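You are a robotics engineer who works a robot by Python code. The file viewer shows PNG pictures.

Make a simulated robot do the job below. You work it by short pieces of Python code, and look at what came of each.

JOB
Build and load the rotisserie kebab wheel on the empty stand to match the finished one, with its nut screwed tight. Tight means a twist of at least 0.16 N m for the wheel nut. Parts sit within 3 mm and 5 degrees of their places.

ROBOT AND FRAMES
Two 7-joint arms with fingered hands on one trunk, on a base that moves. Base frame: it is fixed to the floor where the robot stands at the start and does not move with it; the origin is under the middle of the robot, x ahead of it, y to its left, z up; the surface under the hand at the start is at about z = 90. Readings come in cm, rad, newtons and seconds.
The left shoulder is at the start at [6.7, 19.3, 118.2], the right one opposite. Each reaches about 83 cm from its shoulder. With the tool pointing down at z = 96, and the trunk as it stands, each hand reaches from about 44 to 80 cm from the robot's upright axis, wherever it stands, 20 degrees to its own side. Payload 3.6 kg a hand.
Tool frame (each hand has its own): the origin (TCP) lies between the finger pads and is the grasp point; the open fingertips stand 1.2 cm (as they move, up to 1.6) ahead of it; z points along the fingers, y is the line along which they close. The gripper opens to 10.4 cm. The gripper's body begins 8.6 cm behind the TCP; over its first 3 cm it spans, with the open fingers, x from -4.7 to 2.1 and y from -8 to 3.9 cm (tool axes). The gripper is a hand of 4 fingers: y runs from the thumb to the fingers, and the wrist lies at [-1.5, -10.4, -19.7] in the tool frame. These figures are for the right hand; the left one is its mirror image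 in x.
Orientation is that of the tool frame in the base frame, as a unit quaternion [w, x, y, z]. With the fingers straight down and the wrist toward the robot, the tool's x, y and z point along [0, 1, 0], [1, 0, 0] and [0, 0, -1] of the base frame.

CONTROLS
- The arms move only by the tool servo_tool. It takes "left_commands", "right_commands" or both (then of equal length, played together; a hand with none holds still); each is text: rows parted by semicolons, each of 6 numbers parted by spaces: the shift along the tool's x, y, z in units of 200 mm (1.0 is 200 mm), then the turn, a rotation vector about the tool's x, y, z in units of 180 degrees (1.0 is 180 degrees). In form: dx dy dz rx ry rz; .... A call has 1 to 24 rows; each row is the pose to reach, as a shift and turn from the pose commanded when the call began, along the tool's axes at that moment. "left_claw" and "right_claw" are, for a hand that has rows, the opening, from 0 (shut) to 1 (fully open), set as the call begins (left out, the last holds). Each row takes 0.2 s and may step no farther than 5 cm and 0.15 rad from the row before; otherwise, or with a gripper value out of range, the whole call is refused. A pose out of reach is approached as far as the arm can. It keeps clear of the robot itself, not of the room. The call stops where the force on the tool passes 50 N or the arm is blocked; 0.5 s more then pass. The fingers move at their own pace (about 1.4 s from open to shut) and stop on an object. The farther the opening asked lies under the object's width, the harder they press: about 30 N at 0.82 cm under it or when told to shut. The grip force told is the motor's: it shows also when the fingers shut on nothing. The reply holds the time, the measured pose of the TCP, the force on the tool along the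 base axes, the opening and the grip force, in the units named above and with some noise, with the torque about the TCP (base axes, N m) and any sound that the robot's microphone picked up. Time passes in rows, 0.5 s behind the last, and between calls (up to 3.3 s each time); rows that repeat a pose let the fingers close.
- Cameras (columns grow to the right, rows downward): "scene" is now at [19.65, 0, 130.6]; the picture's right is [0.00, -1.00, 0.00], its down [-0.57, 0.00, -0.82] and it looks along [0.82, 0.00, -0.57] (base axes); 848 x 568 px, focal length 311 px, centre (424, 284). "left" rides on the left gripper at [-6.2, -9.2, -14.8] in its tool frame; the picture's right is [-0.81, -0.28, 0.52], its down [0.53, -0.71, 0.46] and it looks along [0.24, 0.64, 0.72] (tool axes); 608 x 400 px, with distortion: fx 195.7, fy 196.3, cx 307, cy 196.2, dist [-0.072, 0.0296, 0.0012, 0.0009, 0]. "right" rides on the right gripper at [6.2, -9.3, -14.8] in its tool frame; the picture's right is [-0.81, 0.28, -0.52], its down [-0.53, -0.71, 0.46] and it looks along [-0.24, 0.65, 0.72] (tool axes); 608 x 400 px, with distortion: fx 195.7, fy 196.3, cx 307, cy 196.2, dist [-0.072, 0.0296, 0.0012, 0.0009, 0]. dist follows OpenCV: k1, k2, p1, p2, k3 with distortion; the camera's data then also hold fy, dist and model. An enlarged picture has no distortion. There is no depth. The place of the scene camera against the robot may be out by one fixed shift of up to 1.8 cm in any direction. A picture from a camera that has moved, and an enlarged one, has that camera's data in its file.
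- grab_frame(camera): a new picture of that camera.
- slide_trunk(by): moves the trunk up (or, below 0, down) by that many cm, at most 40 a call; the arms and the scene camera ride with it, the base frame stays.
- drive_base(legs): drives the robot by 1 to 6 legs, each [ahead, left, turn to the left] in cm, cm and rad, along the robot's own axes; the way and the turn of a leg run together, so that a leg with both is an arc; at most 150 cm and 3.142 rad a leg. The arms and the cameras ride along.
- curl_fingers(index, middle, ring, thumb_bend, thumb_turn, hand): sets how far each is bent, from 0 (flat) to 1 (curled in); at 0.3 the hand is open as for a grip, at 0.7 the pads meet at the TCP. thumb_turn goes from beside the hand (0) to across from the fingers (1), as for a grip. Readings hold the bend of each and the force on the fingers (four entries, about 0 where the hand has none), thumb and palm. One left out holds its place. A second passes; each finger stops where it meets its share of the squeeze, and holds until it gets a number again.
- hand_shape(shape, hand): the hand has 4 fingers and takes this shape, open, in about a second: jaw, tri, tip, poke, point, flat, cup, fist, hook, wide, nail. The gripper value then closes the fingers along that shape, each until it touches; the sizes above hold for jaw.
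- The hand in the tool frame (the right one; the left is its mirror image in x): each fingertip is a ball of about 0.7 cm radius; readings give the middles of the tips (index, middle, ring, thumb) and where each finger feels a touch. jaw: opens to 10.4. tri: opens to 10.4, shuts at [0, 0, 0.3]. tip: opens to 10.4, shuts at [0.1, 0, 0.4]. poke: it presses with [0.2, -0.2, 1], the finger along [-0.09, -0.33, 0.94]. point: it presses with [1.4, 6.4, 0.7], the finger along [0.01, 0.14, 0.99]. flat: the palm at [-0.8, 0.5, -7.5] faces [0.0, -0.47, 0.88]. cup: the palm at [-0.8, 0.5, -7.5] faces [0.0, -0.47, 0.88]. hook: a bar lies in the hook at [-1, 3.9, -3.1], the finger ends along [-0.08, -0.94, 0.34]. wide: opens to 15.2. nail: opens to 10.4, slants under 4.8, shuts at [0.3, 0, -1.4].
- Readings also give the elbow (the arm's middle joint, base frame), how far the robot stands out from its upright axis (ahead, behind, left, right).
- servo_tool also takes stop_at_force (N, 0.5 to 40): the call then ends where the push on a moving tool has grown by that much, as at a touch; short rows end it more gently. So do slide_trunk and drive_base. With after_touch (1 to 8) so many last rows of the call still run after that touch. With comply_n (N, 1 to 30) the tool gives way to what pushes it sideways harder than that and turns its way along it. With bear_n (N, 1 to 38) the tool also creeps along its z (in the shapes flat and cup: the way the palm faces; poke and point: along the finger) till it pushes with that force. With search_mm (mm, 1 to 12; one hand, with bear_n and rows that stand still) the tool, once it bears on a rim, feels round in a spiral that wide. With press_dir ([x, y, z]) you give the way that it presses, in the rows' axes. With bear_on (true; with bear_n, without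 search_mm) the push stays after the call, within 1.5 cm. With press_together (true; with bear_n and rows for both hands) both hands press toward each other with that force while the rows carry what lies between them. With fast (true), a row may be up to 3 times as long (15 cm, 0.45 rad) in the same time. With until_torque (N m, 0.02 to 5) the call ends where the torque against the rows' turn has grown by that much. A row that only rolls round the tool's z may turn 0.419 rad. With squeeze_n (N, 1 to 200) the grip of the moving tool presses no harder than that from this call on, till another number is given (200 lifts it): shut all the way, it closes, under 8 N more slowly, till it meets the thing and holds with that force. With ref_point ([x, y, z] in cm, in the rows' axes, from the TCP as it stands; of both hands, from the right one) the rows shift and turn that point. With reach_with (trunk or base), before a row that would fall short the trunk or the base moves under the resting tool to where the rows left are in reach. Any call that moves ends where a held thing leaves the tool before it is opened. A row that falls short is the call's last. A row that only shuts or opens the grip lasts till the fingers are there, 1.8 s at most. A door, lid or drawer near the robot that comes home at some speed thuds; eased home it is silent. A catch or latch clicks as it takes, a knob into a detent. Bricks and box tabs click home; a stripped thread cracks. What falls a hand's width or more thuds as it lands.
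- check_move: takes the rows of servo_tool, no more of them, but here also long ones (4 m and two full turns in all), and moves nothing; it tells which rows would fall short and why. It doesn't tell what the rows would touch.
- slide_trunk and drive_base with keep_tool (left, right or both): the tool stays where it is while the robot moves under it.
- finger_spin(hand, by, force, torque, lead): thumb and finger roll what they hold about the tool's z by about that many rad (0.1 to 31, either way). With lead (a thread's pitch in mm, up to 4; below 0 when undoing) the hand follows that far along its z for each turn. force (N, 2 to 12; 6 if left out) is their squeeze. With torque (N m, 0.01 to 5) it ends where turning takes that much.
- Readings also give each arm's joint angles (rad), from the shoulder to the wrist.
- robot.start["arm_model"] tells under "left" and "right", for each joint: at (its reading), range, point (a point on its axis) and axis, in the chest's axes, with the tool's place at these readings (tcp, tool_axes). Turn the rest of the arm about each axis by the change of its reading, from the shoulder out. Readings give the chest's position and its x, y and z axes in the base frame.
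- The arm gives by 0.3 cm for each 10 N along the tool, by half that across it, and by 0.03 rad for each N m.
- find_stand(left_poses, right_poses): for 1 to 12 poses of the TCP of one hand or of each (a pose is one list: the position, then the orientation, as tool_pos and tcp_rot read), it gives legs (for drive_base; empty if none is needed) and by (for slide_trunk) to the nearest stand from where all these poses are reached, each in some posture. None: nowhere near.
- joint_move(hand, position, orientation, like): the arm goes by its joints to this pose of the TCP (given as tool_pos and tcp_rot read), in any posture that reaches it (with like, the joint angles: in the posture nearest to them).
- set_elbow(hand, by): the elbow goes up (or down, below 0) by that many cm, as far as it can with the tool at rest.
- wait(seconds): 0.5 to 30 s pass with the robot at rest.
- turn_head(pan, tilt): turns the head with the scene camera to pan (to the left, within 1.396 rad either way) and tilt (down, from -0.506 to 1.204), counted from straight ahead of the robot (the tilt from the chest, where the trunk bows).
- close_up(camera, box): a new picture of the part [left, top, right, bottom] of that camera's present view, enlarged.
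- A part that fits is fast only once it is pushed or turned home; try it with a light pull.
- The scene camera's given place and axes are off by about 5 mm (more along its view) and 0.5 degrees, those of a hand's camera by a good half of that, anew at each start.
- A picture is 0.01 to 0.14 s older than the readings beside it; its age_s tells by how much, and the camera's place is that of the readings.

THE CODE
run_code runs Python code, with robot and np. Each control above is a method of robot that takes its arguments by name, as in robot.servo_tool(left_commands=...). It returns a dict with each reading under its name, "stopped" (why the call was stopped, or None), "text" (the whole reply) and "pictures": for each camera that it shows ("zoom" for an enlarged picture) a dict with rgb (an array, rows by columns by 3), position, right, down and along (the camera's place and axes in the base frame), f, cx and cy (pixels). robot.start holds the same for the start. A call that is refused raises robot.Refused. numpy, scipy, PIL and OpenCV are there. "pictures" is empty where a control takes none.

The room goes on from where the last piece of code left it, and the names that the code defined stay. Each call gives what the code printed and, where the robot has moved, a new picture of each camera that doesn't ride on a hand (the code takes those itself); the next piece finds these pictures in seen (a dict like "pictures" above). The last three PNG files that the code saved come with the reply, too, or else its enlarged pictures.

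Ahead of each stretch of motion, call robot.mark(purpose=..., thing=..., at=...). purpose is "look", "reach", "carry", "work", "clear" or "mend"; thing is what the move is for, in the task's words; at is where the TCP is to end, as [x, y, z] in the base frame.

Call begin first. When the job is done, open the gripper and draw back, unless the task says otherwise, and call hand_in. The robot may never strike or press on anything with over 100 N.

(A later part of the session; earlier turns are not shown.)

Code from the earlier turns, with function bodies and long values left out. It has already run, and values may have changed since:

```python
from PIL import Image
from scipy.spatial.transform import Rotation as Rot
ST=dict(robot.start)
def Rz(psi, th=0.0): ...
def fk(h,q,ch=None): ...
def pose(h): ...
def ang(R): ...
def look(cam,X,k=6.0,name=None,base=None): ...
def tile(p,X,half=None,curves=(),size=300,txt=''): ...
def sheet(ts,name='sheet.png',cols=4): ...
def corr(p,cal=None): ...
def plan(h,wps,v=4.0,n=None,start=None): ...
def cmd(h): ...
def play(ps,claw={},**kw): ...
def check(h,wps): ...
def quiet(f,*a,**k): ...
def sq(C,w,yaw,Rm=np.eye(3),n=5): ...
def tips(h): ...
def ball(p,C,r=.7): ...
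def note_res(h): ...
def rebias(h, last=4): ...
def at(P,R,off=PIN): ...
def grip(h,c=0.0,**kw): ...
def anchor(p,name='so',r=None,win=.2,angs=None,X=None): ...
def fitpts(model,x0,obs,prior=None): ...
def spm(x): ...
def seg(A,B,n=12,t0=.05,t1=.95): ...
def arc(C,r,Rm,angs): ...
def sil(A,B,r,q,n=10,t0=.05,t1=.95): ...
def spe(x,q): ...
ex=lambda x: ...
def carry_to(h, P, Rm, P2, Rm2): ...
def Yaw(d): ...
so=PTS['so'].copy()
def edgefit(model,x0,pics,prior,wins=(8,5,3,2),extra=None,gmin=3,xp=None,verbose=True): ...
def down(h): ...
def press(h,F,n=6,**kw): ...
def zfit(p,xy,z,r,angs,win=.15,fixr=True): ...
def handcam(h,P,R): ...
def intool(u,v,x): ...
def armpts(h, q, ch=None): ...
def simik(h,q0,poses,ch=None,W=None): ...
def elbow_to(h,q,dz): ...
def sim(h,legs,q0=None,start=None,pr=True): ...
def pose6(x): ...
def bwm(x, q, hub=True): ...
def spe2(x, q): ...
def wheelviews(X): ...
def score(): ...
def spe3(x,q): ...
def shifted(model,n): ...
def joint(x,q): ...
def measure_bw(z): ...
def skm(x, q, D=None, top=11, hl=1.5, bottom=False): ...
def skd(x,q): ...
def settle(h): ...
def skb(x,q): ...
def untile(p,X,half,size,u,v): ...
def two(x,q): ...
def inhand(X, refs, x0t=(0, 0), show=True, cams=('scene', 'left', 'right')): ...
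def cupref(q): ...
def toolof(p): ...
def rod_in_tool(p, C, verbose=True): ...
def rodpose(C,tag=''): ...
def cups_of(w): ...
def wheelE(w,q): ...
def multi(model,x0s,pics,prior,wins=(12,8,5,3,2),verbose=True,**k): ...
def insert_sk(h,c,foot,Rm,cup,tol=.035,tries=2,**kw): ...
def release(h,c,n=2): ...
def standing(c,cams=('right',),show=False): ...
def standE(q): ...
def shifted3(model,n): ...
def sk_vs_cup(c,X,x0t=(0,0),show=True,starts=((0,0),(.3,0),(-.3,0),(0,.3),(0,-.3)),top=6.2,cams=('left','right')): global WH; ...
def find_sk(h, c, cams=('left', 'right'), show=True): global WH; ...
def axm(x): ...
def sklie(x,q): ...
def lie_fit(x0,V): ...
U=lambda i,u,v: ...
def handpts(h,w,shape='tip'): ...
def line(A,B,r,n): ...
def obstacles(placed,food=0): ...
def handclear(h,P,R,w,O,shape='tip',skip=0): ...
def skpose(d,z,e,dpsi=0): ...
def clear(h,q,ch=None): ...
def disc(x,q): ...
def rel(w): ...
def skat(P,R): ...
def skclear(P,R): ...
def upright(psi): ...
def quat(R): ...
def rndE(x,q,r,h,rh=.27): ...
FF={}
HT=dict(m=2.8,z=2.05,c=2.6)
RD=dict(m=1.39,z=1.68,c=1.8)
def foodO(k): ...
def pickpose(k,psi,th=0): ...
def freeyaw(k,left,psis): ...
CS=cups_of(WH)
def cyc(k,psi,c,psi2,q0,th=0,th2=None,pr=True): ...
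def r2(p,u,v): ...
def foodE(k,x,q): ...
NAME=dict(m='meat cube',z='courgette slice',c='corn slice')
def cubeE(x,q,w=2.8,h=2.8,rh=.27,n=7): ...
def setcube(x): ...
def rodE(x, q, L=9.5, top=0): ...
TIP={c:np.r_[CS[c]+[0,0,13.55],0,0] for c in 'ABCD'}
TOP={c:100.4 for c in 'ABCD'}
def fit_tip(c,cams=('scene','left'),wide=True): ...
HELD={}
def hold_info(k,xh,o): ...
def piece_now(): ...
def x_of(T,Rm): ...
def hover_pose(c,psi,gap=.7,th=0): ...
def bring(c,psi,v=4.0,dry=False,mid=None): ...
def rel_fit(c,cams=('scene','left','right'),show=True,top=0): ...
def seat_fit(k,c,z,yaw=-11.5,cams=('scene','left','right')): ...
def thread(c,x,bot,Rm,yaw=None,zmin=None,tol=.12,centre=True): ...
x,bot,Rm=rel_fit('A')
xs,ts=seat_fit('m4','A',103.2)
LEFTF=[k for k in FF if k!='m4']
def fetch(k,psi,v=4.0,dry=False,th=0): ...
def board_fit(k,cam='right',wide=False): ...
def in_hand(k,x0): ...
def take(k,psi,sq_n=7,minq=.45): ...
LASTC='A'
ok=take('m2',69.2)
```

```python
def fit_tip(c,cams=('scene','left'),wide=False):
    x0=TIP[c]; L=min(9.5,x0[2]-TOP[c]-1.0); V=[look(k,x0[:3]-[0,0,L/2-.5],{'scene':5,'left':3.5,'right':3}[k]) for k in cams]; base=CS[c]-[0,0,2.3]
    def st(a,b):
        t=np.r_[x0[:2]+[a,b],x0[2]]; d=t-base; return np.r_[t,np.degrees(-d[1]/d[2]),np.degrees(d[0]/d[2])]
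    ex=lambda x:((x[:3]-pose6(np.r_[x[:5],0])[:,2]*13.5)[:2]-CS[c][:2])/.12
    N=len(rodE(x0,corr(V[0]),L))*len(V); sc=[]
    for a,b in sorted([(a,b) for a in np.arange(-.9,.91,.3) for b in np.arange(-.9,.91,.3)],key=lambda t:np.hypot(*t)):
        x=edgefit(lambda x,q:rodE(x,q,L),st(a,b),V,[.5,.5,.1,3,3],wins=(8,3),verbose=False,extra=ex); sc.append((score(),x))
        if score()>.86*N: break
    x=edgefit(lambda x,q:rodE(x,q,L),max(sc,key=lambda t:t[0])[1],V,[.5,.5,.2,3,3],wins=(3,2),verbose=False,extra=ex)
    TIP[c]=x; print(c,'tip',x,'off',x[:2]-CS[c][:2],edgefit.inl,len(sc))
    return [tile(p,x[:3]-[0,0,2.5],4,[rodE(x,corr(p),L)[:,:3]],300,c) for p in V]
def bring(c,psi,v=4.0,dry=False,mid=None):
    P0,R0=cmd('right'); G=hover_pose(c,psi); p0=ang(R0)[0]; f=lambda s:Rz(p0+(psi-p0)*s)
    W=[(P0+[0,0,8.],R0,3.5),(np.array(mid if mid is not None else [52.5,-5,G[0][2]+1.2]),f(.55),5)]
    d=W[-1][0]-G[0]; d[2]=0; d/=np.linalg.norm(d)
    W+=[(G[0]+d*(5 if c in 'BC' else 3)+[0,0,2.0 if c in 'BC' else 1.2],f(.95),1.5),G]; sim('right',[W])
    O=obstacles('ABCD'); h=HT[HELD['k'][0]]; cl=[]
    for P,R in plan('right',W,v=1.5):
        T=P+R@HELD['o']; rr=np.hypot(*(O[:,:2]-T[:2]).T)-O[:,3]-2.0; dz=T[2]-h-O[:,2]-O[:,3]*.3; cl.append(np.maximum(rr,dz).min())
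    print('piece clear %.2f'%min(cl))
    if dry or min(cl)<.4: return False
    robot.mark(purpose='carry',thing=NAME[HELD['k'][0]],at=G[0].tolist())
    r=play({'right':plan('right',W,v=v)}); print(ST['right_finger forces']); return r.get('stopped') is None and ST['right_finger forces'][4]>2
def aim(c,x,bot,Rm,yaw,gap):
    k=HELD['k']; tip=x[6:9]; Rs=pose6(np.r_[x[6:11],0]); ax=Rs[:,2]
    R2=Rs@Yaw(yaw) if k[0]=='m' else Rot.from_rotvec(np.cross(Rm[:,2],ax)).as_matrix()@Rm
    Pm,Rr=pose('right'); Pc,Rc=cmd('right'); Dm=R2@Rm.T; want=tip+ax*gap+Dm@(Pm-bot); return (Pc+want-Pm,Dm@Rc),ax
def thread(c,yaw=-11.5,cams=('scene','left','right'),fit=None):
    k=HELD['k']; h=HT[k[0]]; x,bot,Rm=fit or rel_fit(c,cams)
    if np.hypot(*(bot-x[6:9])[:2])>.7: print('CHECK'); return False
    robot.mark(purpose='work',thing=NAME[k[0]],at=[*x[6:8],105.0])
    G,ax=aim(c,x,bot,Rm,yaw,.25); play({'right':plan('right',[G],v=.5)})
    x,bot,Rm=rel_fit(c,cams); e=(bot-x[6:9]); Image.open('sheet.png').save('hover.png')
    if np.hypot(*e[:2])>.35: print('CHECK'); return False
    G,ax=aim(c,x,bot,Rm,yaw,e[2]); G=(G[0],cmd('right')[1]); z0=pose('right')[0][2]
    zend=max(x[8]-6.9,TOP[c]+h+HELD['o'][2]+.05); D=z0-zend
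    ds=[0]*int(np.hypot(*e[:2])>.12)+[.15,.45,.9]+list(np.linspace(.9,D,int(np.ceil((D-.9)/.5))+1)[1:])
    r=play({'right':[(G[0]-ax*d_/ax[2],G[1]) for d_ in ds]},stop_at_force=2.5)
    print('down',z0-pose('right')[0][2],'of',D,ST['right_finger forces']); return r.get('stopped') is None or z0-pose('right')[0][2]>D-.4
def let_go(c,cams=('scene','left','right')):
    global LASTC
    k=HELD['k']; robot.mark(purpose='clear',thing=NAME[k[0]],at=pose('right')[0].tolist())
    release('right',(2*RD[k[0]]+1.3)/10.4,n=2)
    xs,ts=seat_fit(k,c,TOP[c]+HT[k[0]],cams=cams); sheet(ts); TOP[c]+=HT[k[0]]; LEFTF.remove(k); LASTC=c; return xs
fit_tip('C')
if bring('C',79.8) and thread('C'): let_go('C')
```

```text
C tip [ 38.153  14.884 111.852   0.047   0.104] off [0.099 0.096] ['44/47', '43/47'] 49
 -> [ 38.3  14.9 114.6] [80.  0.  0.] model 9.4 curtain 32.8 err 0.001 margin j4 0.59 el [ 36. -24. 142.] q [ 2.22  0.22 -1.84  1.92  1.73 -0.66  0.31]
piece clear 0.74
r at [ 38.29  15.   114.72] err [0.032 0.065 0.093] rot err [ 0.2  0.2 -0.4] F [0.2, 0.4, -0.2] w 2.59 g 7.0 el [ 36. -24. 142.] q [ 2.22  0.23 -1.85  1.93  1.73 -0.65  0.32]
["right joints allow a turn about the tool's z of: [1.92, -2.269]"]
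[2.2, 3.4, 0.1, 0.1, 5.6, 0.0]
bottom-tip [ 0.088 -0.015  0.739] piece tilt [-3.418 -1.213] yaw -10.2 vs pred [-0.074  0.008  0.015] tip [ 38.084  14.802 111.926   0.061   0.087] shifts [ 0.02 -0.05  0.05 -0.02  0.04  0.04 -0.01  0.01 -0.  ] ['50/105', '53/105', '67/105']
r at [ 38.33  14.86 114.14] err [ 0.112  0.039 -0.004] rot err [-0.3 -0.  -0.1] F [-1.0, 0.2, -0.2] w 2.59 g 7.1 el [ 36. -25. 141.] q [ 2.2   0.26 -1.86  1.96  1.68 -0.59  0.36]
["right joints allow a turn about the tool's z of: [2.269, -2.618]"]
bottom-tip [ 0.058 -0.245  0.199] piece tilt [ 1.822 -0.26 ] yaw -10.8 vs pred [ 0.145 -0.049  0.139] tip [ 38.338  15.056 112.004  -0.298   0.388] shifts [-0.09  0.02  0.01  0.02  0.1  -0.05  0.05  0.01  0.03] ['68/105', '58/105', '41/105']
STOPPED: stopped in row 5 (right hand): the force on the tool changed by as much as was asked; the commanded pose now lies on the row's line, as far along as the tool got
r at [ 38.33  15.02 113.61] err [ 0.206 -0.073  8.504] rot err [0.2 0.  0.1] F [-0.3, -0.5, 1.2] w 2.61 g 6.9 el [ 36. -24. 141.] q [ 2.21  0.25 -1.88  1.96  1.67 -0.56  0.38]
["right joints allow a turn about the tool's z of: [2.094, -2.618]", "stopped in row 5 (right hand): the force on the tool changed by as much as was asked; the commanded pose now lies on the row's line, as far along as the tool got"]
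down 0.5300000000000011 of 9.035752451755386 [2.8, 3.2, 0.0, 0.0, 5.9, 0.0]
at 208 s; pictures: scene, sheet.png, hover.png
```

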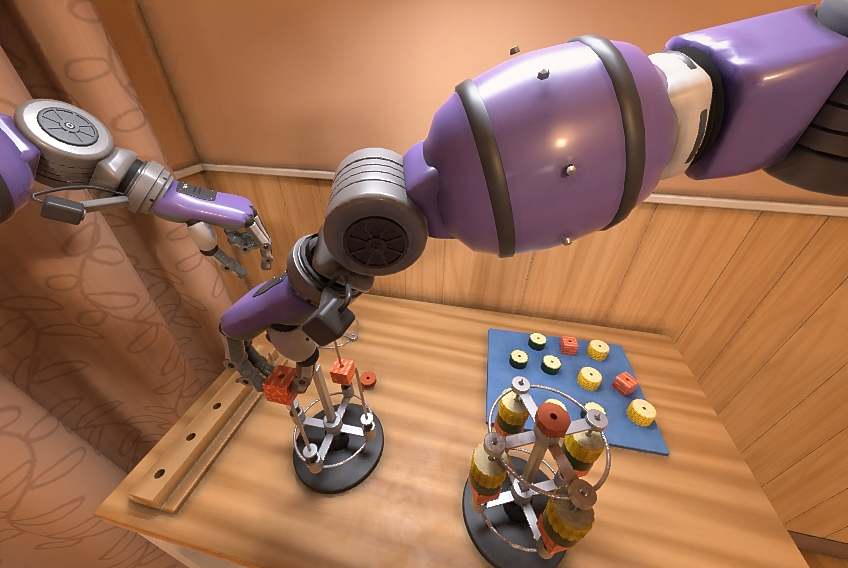

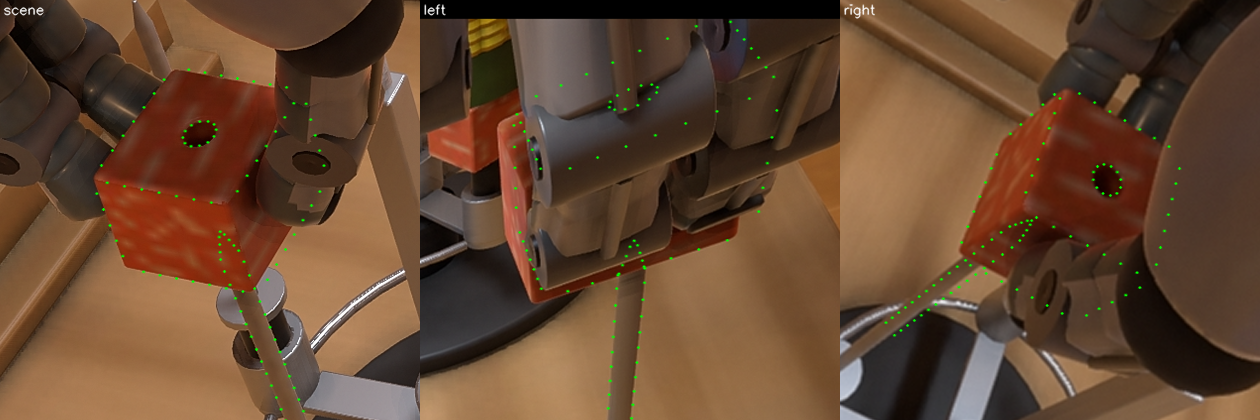

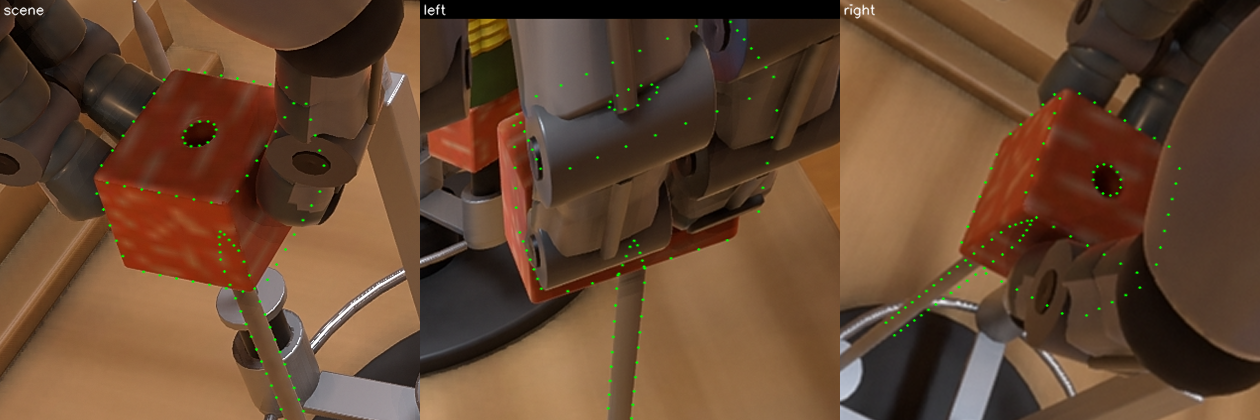

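```python
def hand_spheres(h='right'):
    P,R=pose(h); ft=np.array(ST[h+'_fingertips']); S=[]
    fing=[0,1] if ST[h+'_shape']=='tri' else ([0] if ST[h+'_shape'] in('tip','nail') else [0,1,2]); sg=1 if h=='right' else -1
    for i in fing:
        t=ft[i]; w=2*(t[1]-.7); kx=sg*[.9,-.85,-2.6][i]
        pts=[(t,.75),(t+[0,.5,-.8],.85),(t+[0,.95,-1.6],1.05),(np.array([(t[0]+kx)/2,t[1]+1.5-.1*w,-2.4]),.95),(np.array([kx,3.3+.2*w,-3.55]),1.1),(np.array([kx,3.3+.1*w,-5.6]),1.0),(np.array([kx,3.1,-7.8]),1.3)]
        for (a,ra),(b,rb) in zip(pts[:-1],pts[1:]): S+=[np.r_[a+(b-a)*s,ra+(rb-ra)*s] for s in(0,.5)]
    t=ft[3]; w=2*(-t[1]-.7); a=-t[1]
    pts=[(t,.75),(t+[0,-.65,-1.05],.9),(np.array([0,-a-1.3+.07*w,-1.85]),1.15),(np.array([0,-a*.6-1.9,-3.6]),1.1),(np.array([0,-3-.23*w,-5.4]),1.5),(np.array([0,-2.7,-7.6]),1.9),(np.array([0,-3,-10.]),2.2)]
    for (a,ra),(b,rb) in zip(pts[:-1],pts[1:]): S+=[np.r_[a+(b-a)*s,ra+(rb-ra)*s] for s in(0,.5)]
    H=handpts(h,w,'tri' if len(fing)>1 else 'tip'); S+=list(H[13:17])+list(H[-15:])+(list(H[17:21]) if len(fing)==1 else [])
    S=np.array(S); S[:,:3]=P+S[:,:3]@R.T; return np.vstack([S,armpts(h,ST[h+'_joint angles'])[-12:-2]])
def unocc(X,cam,S,mg=.08):
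    v=X-cam; L=np.linalg.norm(v,axis=1); v=v/L[:,None]; w=S[:,:3]-cam; t=v@w.T; d2=(w**2).sum(1)[None]-t**2
    return ~((d2<(S[:,3]+mg)[None]**2)&(t<L[:,None]-.05)&(t>S[None,:,3])).any(1)
def solid_hides(X,cam,T,Rm,r,h,mg=.12):
    s=np.linspace(0,6,61)[None,:,None]; v=cam-X; v/=np.linalg.norm(v,axis=1)[:,None]; Q=(X[:,None]+v[:,None]*s-T)@Rm
    return ((np.hypot(Q[...,0],Q[...,1])<r+mg)&(Q[...,2]<mg)&(Q[...,2]>-h-mg)).any(1)
def stand_spheres(skip=None):
    O=[line(so+[0,0,2],so+[0,0,15.3],.62,30),line(so+[0,0,15.5],so+[0,0,17.6],.35,6)]
    for c in 'ABCD':
        if c==skip: continue
        O.append(line(CS[c]+[0,0,2],TIP[c][:3],.25,40))
        if TOP[c]>101: O.append(line(CS[c]+[0,0,3.2],np.r_[CS[c][:2],TOP[c]-.8],1.9,5))
    return np.vstack(O)
def rel_fit(c,cams=('scene','left','right'),show=True,free=.04):
    k=HELD['k']; h=HT[k[0]]; T,Rm=piece_now(); xp=x_of(T,Rm); setcube(xp); xt=TIP[c].copy(); L=min(8,xt[2]-TOP[c]-1.0)
    X=(T+xt[:3]-[0,0,L*.5])/2; V=[look(cm,X,{'scene':5.5,'left':3.6,'right':2.8}[cm]) for cm in cams]
    S=np.vstack([hand_spheres(),stand_spheres(c)]); MK={}
    for p in V:
        q=corr(p); A=foodE(k,xp,q)[:,:3]; B=rodE(xt,q,L)[:,:3]
        MK[p['cam']]=np.r_[unocc(A,q['position'],S),unocc(B,q['position'],S)&~solid_hides(B,q['position'],T,Rm,1.95 if k[0]=='m' else RD[k[0]],h)]
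        if MK[p['cam']].sum()<3: MK[p['cam']][:3]=True
    m=shifted3(lambda x,q:np.vstack([foodE(k,x[:6],q),rodE(x[6:11],q,L)])[MK[q['cam']]],11)
    pr=[.15,.15,.1,1.2,1.2,2 if k[0]=='m' else .01,free,free,.03,free*5,free*5]+[.06]*3+[.12]*3+[.06]*3
    x=multi(m,[np.r_[xp,xt,0,0,0,a,b,0,0,0,0] for a,b in((0,0),(.15,0),(-.15,0),(0,.15),(0,-.15))],V,pr,wins=(7,4,3,2),verbose=False)
    Rm=pose6(x[:6]); bot=x[:3]-Rm[:,2]*h
    print('bottom-tip',bot-x[6:9],'piece tilt',x[3:5],'yaw',x[5].round(1),'vs pred',x[:3]-T,'tip',x[6:11],'shifts',x[11:].round(2),edgefit.inl)
    if show: sheet([tile(p,x[6:9]+[0,0,.8],4.2,[m(x,corr(p))[:,:3]],480,p['cam']) for p in V])
    return x,bot,Rm
TIP['C']=np.array([38.12,14.85,111.9,0.05,0.1])
fit=rel_fit('C',free=.15); print(ST['right_ft_force'])
```

```text
bottom-tip [ 0.281  0.228 -0.353] piece tilt [2.475 2.399] yaw -11.1 vs pred [ 0.095 -0.037  0.01 ] tip [ 37.937  14.78  111.9     0.2     0.073] shifts [ 0.04 -0.05  0.02  0.08  0.25  0.05 -0.07  0.01 -0.03] ['34/75', '33/34', '54/64']
[-0.3, -0.5, 1.2]
at 208 s; pictures: sheet.png
```

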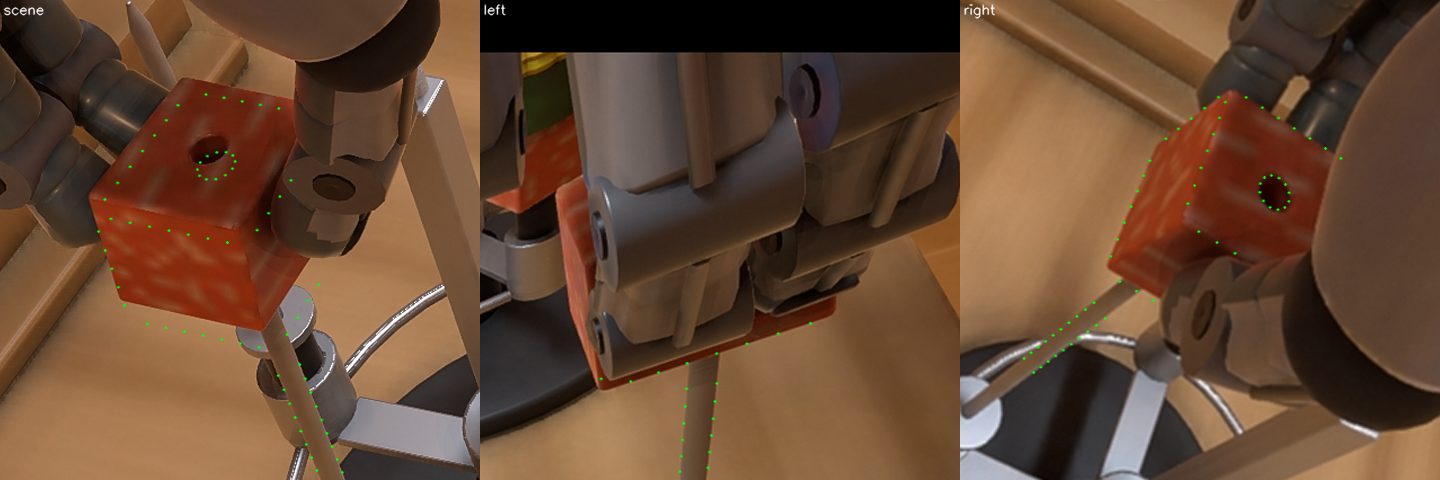

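```python
def rel_fit(c,cams=('scene','left','right'),show=True,free=.04,dz=(0,)):
    k=HELD['k']; h=HT[k[0]]; T,Rm=piece_now(); xp=x_of(T,Rm); setcube(xp); xt=TIP[c].copy(); L=min(8,xt[2]-TOP[c]-1.0)
    X=(T+xt[:3]-[0,0,L*.5])/2; V=[look(cm,X,{'scene':5.5,'left':3.6,'right':2.8}[cm]) for cm in cams]
    S=np.vstack([hand_spheres(),stand_spheres(c)]); MK={}
    for p in V:
        q=corr(p); A=foodE(k,xp,q)[:,:3]; B=rodE(xt,q,L)[:,:3]
        MK[p['cam']]=np.r_[unocc(A,q['position'],S),unocc(B,q['position'],S)&~solid_hides(B,q['position'],T,Rm,1.95 if k[0]=='m' else RD[k[0]],h)]
        if MK[p['cam']].sum()<3: MK[p['cam']][:3]=True
    m=shifted3(lambda x,q:np.vstack([foodE(k,x[:6],q),rodE(x[6:11],q,L)])[MK[q['cam']]],11)
    pr=[.2,.2,.15,1.5,1.5,2 if k[0]=='m' else .01,free,free,.03,free*5,free*5]+[.06]*3+[.12]*3+[.06]*3
    x=multi(m,[np.r_[xp+[-a,-b,z,0,0,0],xt,0,0,0,a,b,0,0,0,0] for z in dz for a,b in((0,0),(.15,0),(-.15,0),(0,.15),(0,-.15))],V,pr,wins=(8,5,3,2),verbose=False)
    Rm=pose6(x[:6]); bot=x[:3]-Rm[:,2]*h; rel_fit.q=score()/sum(v.sum() for v in MK.values())
    print('bottom-tip',bot-x[6:9],'piece tilt',x[3:5],'yaw',x[5].round(1),'vs pred',x[:3]-T,'tip',x[6:11],'shifts',x[11:].round(2),edgefit.inl,'q %.2f'%rel_fit.q)
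    if show: sheet([tile(p,x[6:9]+[0,0,.8],4.2,[m(x,corr(p))[:,:3]],480,p['cam']) for p in V])
    return x,bot,Rm
robot.mark(purpose='mend',thing='meat cube',at=(pose('right')[0]+[0,0,.45]).tolist())
P,R=pose('right'); G=(P+[-.2,-.15,.5],R); play({'right':[(P+[0,0,.35],R),G]})
fit=rel_fit('C',free=.08,dz=(0,.15,.3))
```

```text
r at [ 38.11  14.92 114.08] err [-0.02  0.05 -0.03] rot err [-0.1  0.   0. ] F [0.5, -0.7, -0.5] w 2.6 g 6.7 el [ 36. -25. 141.] q [ 2.22  0.26 -1.88  1.97  1.68 -0.56  0.38]
["right joints allow a turn about the tool's z of: [2.094, -2.618]"]
bottom-tip [0.021 0.028 0.17 ] piece tilt [2.738 0.713] yaw -11.6 vs pred [ 0.188 -0.053  0.065] tip [ 38.152  14.879 111.9     0.142   0.04 ] shifts [ 0.02 -0.04  0.01  0.    0.02  0.05  0.02  0.05 -0.02] ['63/75', '37/37', '55/64'] q 0.88
at 209 s; pictures: scene, sheet.png
```

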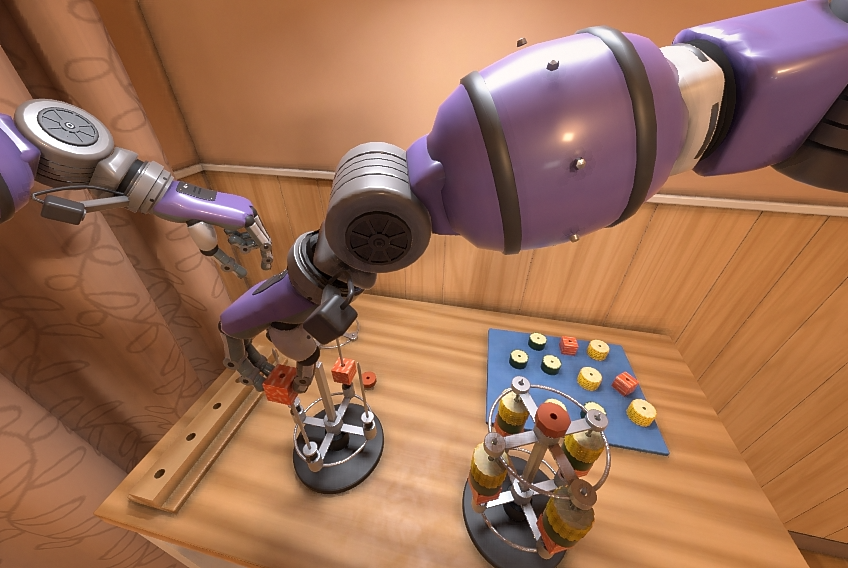

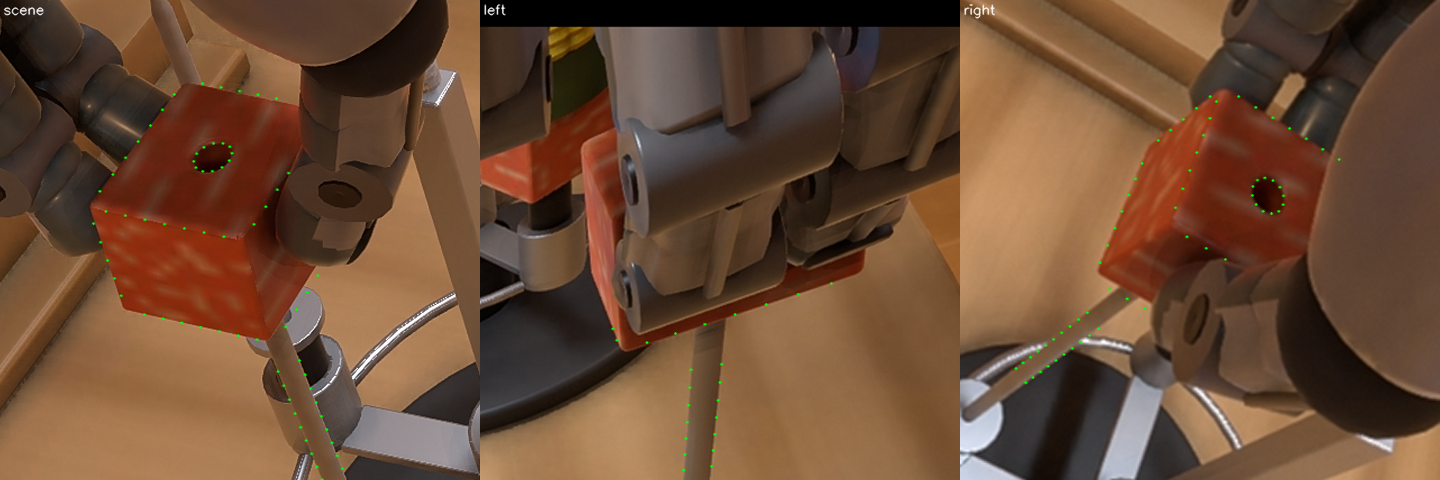

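```python
def descend(c,fit,yaw=-11.5,rot=False):
    k=HELD['k']; h=HT[k[0]]; x,bot,Rm=fit; e=bot-x[6:9]
    G,ax=aim(c,x,bot,Rm,yaw,e[2])
    if not rot: G=(cmd('right')[0]-[e[0],e[1],0],cmd('right')[1])
    z0=pose('right')[0][2]; zend=max(x[8]-6.9,TOP[c]+h+HELD['o'][2]+.05); D=z0-zend
    ds=[0]*int(np.hypot(*e[:2])>.12 or rot)+[.15,.45,.9]+list(np.linspace(.9,D,int(np.ceil((D-.9)/.5))+1)[1:])
    robot.mark(purpose='work',thing=NAME[k[0]],at=[*G[0][:2],zend])
    r=play({'right':[(G[0]-ax*d_/ax[2],G[1]) for d_ in ds]},stop_at_force=2.5)
    print('down',z0-pose('right')[0][2],'of',D,ST['right_finger forces']); return r.get('stopped') is None or z0-pose('right')[0][2]>D-.4
def thread(c,yaw=-11.5,cams=('scene','left','right')):
    k=HELD['k']; x,bot,Rm=fit=rel_fit(c,cams); e=bot-x[6:9]; Image.open('sheet.png').save('hover.png')
    if np.hypot(*e[:2])>.7 or rel_fit.q<.65: print('CHECK'); return False
    tilt=np.hypot(*(x[3:5]-x[9:11])); dy=(x[5]-yaw+45)%90-45 if k[0]=='m' else 0
    if np.hypot(*e[:2])>.14 or tilt>2.2 or abs(dy)>1.5:
        robot.mark(purpose='work',thing=NAME[k[0]],at=[*x[6:8],105.0])
        G,ax=aim(c,x,bot,Rm,x[5]-dy,.3)
        if tilt<2.2: G=(cmd('right')[0]-e+[0,0,.3],Yaw(-dy)@cmd('right')[1])
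        play({'right':plan('right',[G],v=.5)})
        x,bot,Rm=fit=rel_fit(c,cams); e=bot-x[6:9]; Image.open('sheet.png').save('hover.png')
        if np.hypot(*e[:2])>.3 or rel_fit.q<.65: print('CHECK'); return False
    return descend(c,fit,yaw)
if descend('C',fit,rot=True): let_go('C')
```

```text
r at [ 38.15  14.92 105.18] err [ 0.071 -0.035  0.154] rot err [-0.2  0.1 -0.1] F [-0.1, -1.0, -1.2] w 2.6 g 7.1 el [ 37. -22. 137.] q [ 2.09  0.17 -2.02  1.95  1.35 -0.49  0.58]
["right joints allow a turn about the tool's z of: [2.618, 0.0]"]
down 8.899999999999991 of 9.079995223406897 [2.1, 3.5, 0.1, 0.0, 5.8, 0.1]
r at [ 38.15  14.95 105.2 ] err [ 0.071 -0.005  0.174] rot err [-0.2  0.1 -0.1] F [0.5, 0.1, 0.3] w 4.17 g 0.1 el [ 37. -22. 137.] q [ 2.09  0.17 -2.02  1.95  1.35 -0.49  0.58]
["right joints allow a turn about the tool's z of: [2.618, 0.0]"]
m2 on C [ 37.97  14.83 103.21   1.    -1.33 -10.09] ['45/64', '32/64', '51/64']
at 215 s; pictures: scene, sheet.png
```

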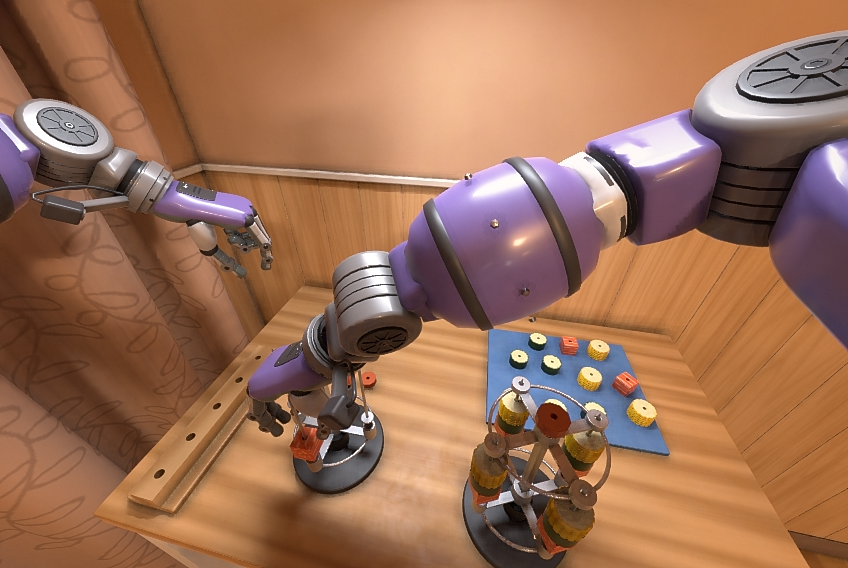

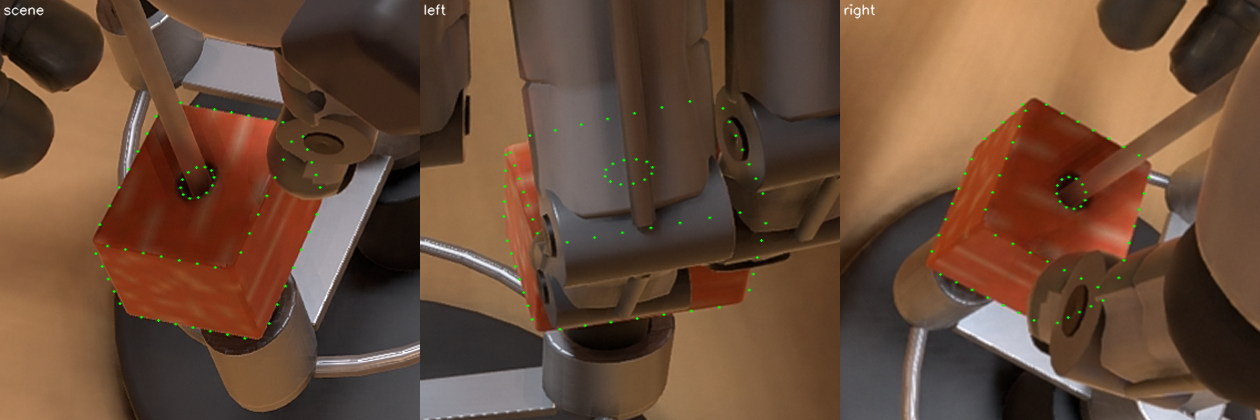

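```python
fetch('m3',27.6); ok=take('m3',27.6); print(ok)
if ok: fit_tip('D',cams=('scene',)); bring('D',-12.3,dry=True)
```

```text
free (np.float64(0.71), [-0.0, -3.4, -0.8], [49.5, -38.7, 93.8], np.float64(2.08))
stand clear 1.6
 -> [ 53.9 -37.7  96.6] [28.  0. -0.] model 2.1 curtain 33.0 err 0.001 margin j3 0.38 el [ 20. -48. 129.] q [ 1.93  1.25 -2.18  1.56  1.9  -0.47 -0.4 ]
 -> [ 53.9 -37.7  93.4] [28. -0.  0.] model 15.0 curtain 76.8 err 0.000 margin j3 0.39 el [ 21. -48. 128.] q [ 1.83  1.21 -2.17  1.5   1.96 -0.4  -0.47]
r at [ 53.78 -37.87  96.98] err [-0.079 -0.134  0.38 ] rot err [-0.3  0.  -0. ] F [-0.2, -0.6, -0.7] w 4.28 g 0.1 el [ 19. -48. 129.] q [ 1.89  1.25 -2.12  1.55  1.87 -0.5  -0.39]
["right joints allow a turn about the tool's z of: [0.0, -1.396]"]
m3 board fit [ 53.809 -37.869  93.998  27.587] moved [-0.05  -0.133 -0.014] ['45/64']
r at [ 53.66 -37.92  93.39] err [-0.174 -0.118 -0.038] rot err [-0.3  0.  -0. ] F [0.0, 0.7, -0.4] w 4.28 g 0.0 el [ 20. -48. 128.] q [ 1.77  1.22 -2.1   1.49  1.92 -0.43 -0.46]
["right joints allow a turn about the tool's z of: [0.0, -1.396]"]
r at [ 53.65 -37.93  93.43] err [-0.184 -0.128  0.002] rot err [-0.3  0.  -0. ] F [0.0, 0.2, 0.3] w 2.84 g 6.9 el [ 20. -47. 128.] q [ 1.78  1.22 -2.1   1.49  1.92 -0.42 -0.46]
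["right joints allow a turn about the tool's z of: [0.0, -1.396]"]
tips [[0.95, 2.05, 0.3], [-0.94, 2.08, 0.3], [-2.47, -0.62, -5.92], [-0.06, -1.84, 0.21]] ff [2.3, 2.6, 0.0, 0.0, 4.9, 0.0]
in hand [-0.036  0.078 -0.482] tilt [-1.542 -0.289] yaw 25.2 ['39/64']
True
D tip [ 42.476   8.016 111.951   0.21   -0.688] off [-0.171 -0.012] ['46/47'] 1
 -> [ 42.4   8.1 115. ] [-12.   0.  -0.] model 9.7 curtain 34.0 err 0.001 margin j3 0.44 el [ 35. -19. 144.] q [ 2.27  0.07 -1.8   1.99  1.39 -1.53  2.12]
piece clear 0.85
at 222 s; pictures: scene, sheet.png
```

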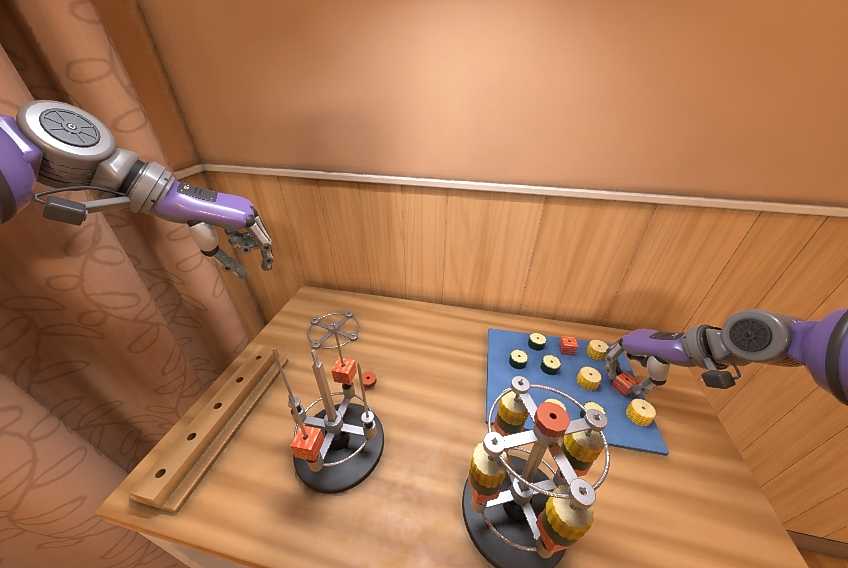

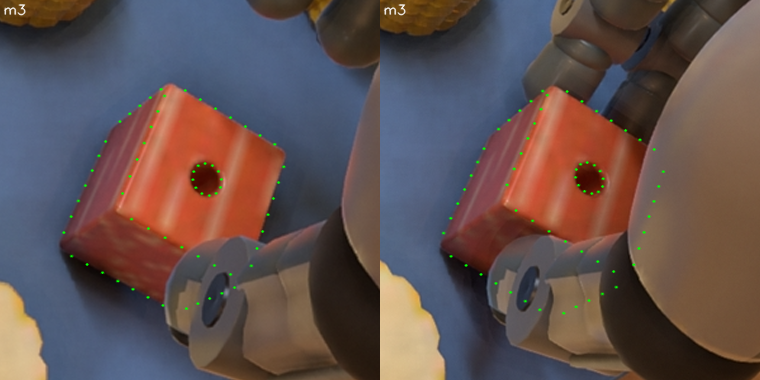

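```python
_hs=hand_spheres
def hand_spheres(h='right'):
    q=ST[h+'_joint angles']; J=fk(h,q)[2]
    return np.vstack([_hs(h),armpts(h,q)[:-12],np.r_[J[5],5.0],np.r_[J[3],6.0]])
def in_hand(k,x0):
    p=look('right',x0[:3]-[0,0,.7],4); setcube(x0); q=corr(p); mk=unocc(foodE(k,x0,q)[:,:3],q['position'],_hs())
    x=multi(lambda x,q:foodE(k,x,q)[mk],[x0+[a,b,0,0,0,0] for a,b in((0,0),(.25,0),(-.25,0),(0,.25),(0,-.25))],[p],[.3,.3,.04,.4,.4,3],wins=(10,6,3,2),verbose=False)
    P,R=toolof(p); o=R.T@(x[:3]-P); print('in hand',o,'tilt',x[3:5],'yaw',x[5].round(1),edgefit.inl)
    return x,o,tile(p,x[:3]-[0,0,.7],3.6,[foodE(k,x,corr(p))[mk,:3]],380,k)
xh,o,t2=in_hand('m3',np.r_[FF['m3'][:3],0,0,27.6]); hold_info('m3',xh,o)
psi=-12.3+(ang(pose('right')[1])[0]-xh[5]); print(psi)
TIP['D'][:2]=[42.52,8.02]; TIP['D'][3:5]=[.1,-.3]
if bring('D',psi):
    fit=rel_fit('D',free=.1)
```

```text
in hand [-0.074  0.013 -0.523] tilt [-0.372 -0.136] yaw 27.0 ['33/44']
-11.704529996588118
 -> [ 42.5   8.1 114.9] [-12.  -0.   0.] model 9.6 curtain 34.1 err 0.001 margin j3 0.44 el [ 35. -19. 144.] q [ 2.27  0.07 -1.8   1.99  1.38 -1.52  2.11]
piece clear 0.85
r at [ 42.49   8.14 114.85] err [-0.032  0.045 -0.078] rot err [-0.3  0.2 -0.2] F [0.2, 0.1, -0.4] w 2.7 g 6.7 el [ 35. -19. 144.] q [ 2.26  0.06 -1.81  1.98  1.39 -1.52  2.11]
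["right joints allow a turn about the tool's z of: [1.571, -4.538]"]
[2.4, 2.8, 0.0, 0.0, 5.2, 0.0]
bottom-tip [-0.047  0.04   0.624] piece tilt [0.286 1.677] yaw -12.7 vs pred [ 0.057 -0.047  0.001] tip [ 42.512   7.995 111.951   0.037  -0.103] shifts [ 0.02 -0.02  0.01  0.07 -0.14 -0.08  0.02  0.04  0.01] ['59/75', '53/69', '54/62'] q 0.81
at 227 s; pictures: scene, sheet.png
```

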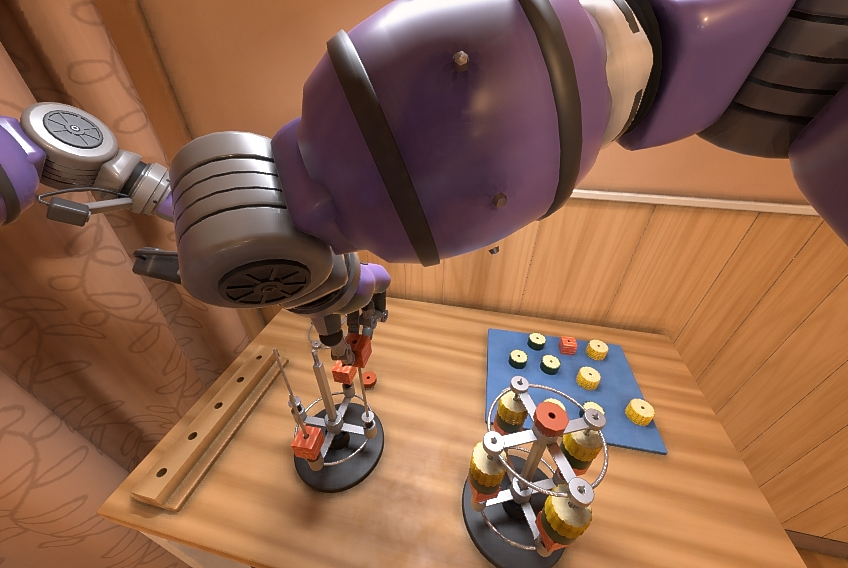

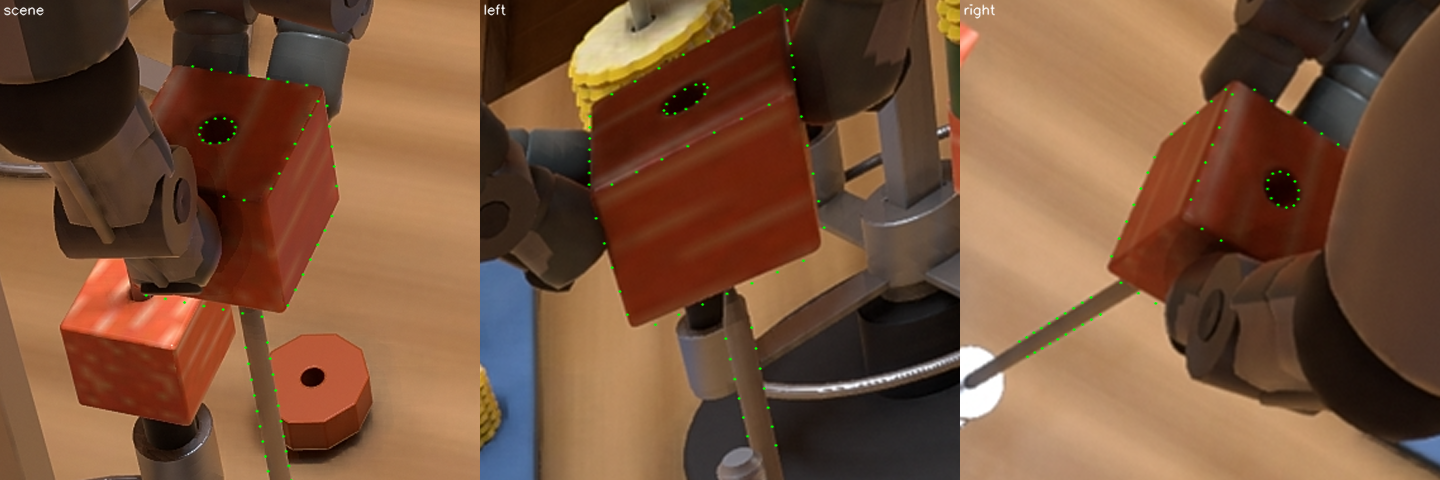

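```python
def seat_fit(k,c,z,yaw=-11.5,cams=('scene','left','right')):
    x0=np.r_[CS[c][:2]+(TIP[c][:2]-CS[c][:2])*(z-96)/16,z,TIP[c][3:5],yaw]; setcube(x0)
    V=[look(cm,x0[:3]-[0,0,1],{'scene':6,'left':4.5,'right':3.5}[cm]) for cm in cams]; S=np.vstack([hand_spheres(),stand_spheres(c)]); MK={}
    for p in V:
        q=corr(p); MK[p['cam']]=unocc(foodE(k,x0,q)[:,:3],q['position'],S)
        if MK[p['cam']].sum()<3: MK[p['cam']][:3]=True
    m=shifted3(lambda x,q:foodE(k,x[:6],q)[MK[q['cam']]],6)
    x=multi(m,[np.r_[x0+[a,b,0,0,0,0],np.zeros(9)] for a,b in((0,0),(.25,0),(-.25,0),(0,.25),(0,-.25))],V,[.3,.3,.3,1,1,8 if k[0]=='m' else .01]+[.06]*3+[.1]*3+[.03]*3,wins=(12,7,3,2),verbose=False)
    print(k,'on',c,x[:6].round(2),edgefit.inl); return x[:6],[tile(p,x[:3]-[0,0,1],4,[m(x,corr(p))[:,:3]],420,p['cam']) for p in V]
sim('right',[[(cmd('right')[0]-[0,0,9.8],cmd('right')[1])]])
if descend('D',fit): let_go('D')
```

```text
-> [ 42.5   8.1 105.1] [-12.   0.  -0.] model 0.3 curtain 34.0 err 0.001 margin j2 0.39 el [ 37. -16. 138.] q [ 2.1  -0.01 -1.99  1.98  1.17 -1.45  2.26]
r at [ 42.57   7.92 105.14] err [-0.017 -0.141  0.011] rot err [-0.3  0.2 -0.2] F [0.0, 0.4, -0.3] w 2.48 g 6.6 el [ 37. -16. 138.] q [ 2.1  -0.   -1.98  1.98  1.18 -1.46  2.26]
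["right joints allow a turn about the tool's z of: [1.222, -1.396]"]
down 9.709999999999994 of 9.7992084992663 [2.6, 2.6, 0.0, 0.1, 5.2, 0.1]
r at [ 42.57   7.91 105.14] err [-0.017 -0.151  0.011] rot err [-0.3  0.2 -0.2] F [-0.2, 0.2, -1.1] w 4.09 g 0.0 el [ 37. -16. 138.] q [ 2.1  -0.   -1.98  1.98  1.18 -1.46  2.26]
["right joints allow a turn about the tool's z of: [1.222, -1.396]"]
m3 on D [ 42.56   8.   103.13   1.05  -1.03 -14.03] ['23/28', '26/30', '40/53']
at 233 s; pictures: scene, sheet.png
```

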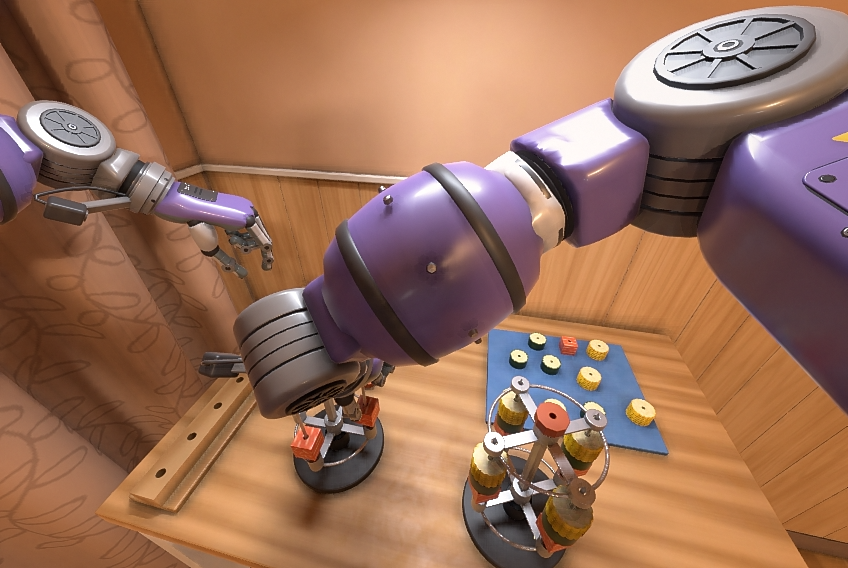

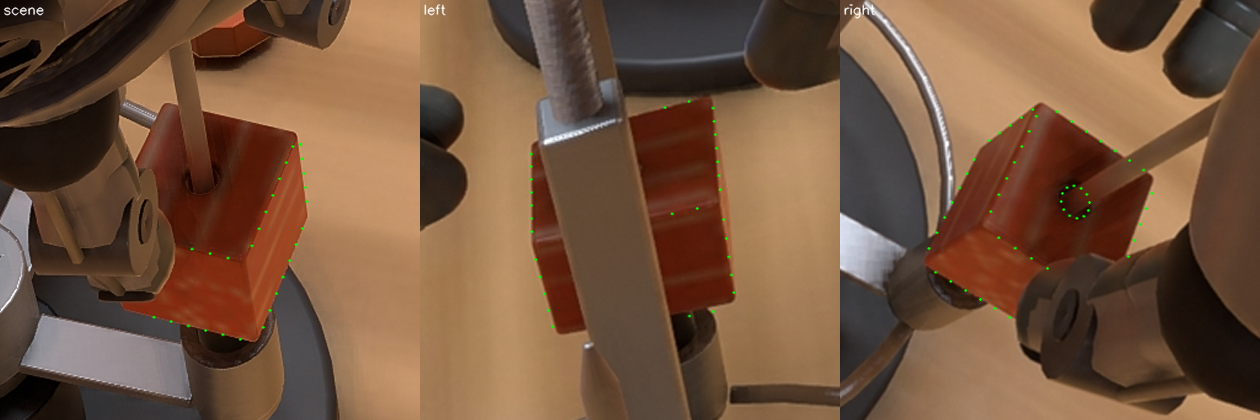

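```python
W=fetch('m1',-9.5,dry=True)
fetch('m1',-9.5); ok=take('m1',-9.5); print(ok)
if ok:
    fit_tip('B'); bring('B',-12.0,dry=True)
    G=hover_pose('B',-12); P0,R0=cmd('right')
    check('right',[(P0+[0,0,8],R0),(np.array([52.5,-5,116]),G[1]),G,(G[0]-[0,0,5],G[1]),(G[0]-[0,0,9.8],G[1])])
    sim('right',[[(P0+[0,0,8],R0),(np.array([52.5,-5,116]),G[1]),G],[(G[0]-[0,0,9.8],G[1])]])
```

```text
free (np.float64(2.3), [-0.0, -3.8, -1.8], [56.8, -31.1, 93.8], np.float64(2.06))
stand clear 1.82
 -> [ 63.6 -30.9  96.6] [-9. -0.  0.] model 1.0 curtain 34.1 err 0.001 margin j2 0.40 el [ 30. -41. 130.] q [ 1.88  0.85 -2.16  1.44  1.03 -0.66  1.16]
 -> [ 63.6 -30.9  93.4] [-9. -0.  0.] model 12.7 curtain 67.7 err 0.000 margin j3 0.40 el [ 30. -40. 128.] q [ 1.8   0.82 -2.16  1.39  0.97 -0.61  1.22]
free (np.float64(2.3), [-0.0, -3.8, -1.8], [56.8, -31.1, 93.8], np.float64(2.06))
stand clear 1.82
 -> [ 63.6 -30.9  96.6] [-9. -0.  0.] model 1.0 curtain 34.1 err 0.001 margin j2 0.40 el [ 30. -41. 130.] q [ 1.88  0.85 -2.16  1.44  1.03 -0.66  1.16]
 -> [ 63.6 -30.9  93.4] [-9. -0.  0.] model 12.7 curtain 67.7 err 0.000 margin j3 0.40 el [ 30. -40. 128.] q [ 1.8   0.82 -2.16  1.39  0.97 -0.61  1.22]
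r at [ 63.47 -31.08  96.67] err [-0.094 -0.201  0.07 ] rot err [-0.  -0.2 -0.2] F [1.0, -0.3, -0.8] w 4.09 g 0.0 el [ 29. -41. 130.] q [ 1.88  0.86 -2.17  1.45  1.03 -0.66  1.17]
["right joints allow a turn about the tool's z of: [1.745, -0.175]"]
m1 board fit [ 63.641 -30.972  93.974  -9.784] moved [ 0.077 -0.093 -0.283] ['43/64']
r at [ 63.41 -30.84  93.53] err [-0.193  0.086  0.125] rot err [ 0.   0.  -0.2] F [0.2, 0.6, -0.8] w 4.09 g 0.0 el [ 30. -41. 128.] q [ 1.8   0.83 -2.15  1.4   0.96 -0.62  1.22]
["right joints allow a turn about the tool's z of: [1.571, -0.175]"]
r at [ 63.38 -30.88  93.52] err [-0.223  0.046  0.115] rot err [ 0.   0.  -0.2] F [-0.2, 0.3, -0.9] w 2.45 g 7.1 el [ 30. -41. 128.] q [ 1.8   0.83 -2.15  1.4   0.96 -0.62  1.22]
["right joints allow a turn about the tool's z of: [1.571, -0.175]"]
tips [[0.76, 2.0, 0.3], [-0.96, 1.94, 0.44], [-2.49, -0.7, -5.99], [0.02, -1.96, 0.31]] ff [3.0, 3.1, 0.1, 0.0, 6.1, 0.0]
in hand [ 0.058  0.048 -0.382] tilt [-0.418  0.304] yaw -10.6 ['40/44']
True
B tip [ 44.932  19.331 111.976   0.336  -0.176] off [ 0.118 -0.052] ['45/47', '43/47'] 1
 -> [ 44.9  19.3 115.1] [-12.  -0.  -0.] model 9.8 curtain 22.6 err 0.001 margin j2 0.13 el [ 34.  -8. 141.] q [ 2.21 -0.27 -1.78  1.49  1.41 -1.53  1.96]
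piece clear 0.85
every row is in reach
right fingertips at the last pose, as now bent (base frame): [[47.0, 19.6, 104.9], [46.7, 18.0, 104.9], [43.7, 17.0, 111.3], [43.0, 19.7, 105.0]]
 -> [ 44.9  19.3 115.1] [-12.  -0.  -0.] model 9.6 curtain 22.6 err 0.001 margin j2 0.13 el [ 34.  -8. 141.] q [ 2.2  -0.27 -1.77  1.49  1.4  -1.54  1.96]
 -> [ 44.9  19.3 105.3] [-12.   0.  -0.] model 0.5 curtain 22.6 err 0.001 margin j2 0.08 el [ 35.  -7. 136.] q [ 2.04 -0.32 -1.94  1.5   1.27 -1.44  2.09]
at 240 s; pictures: scene, sheet.png
```

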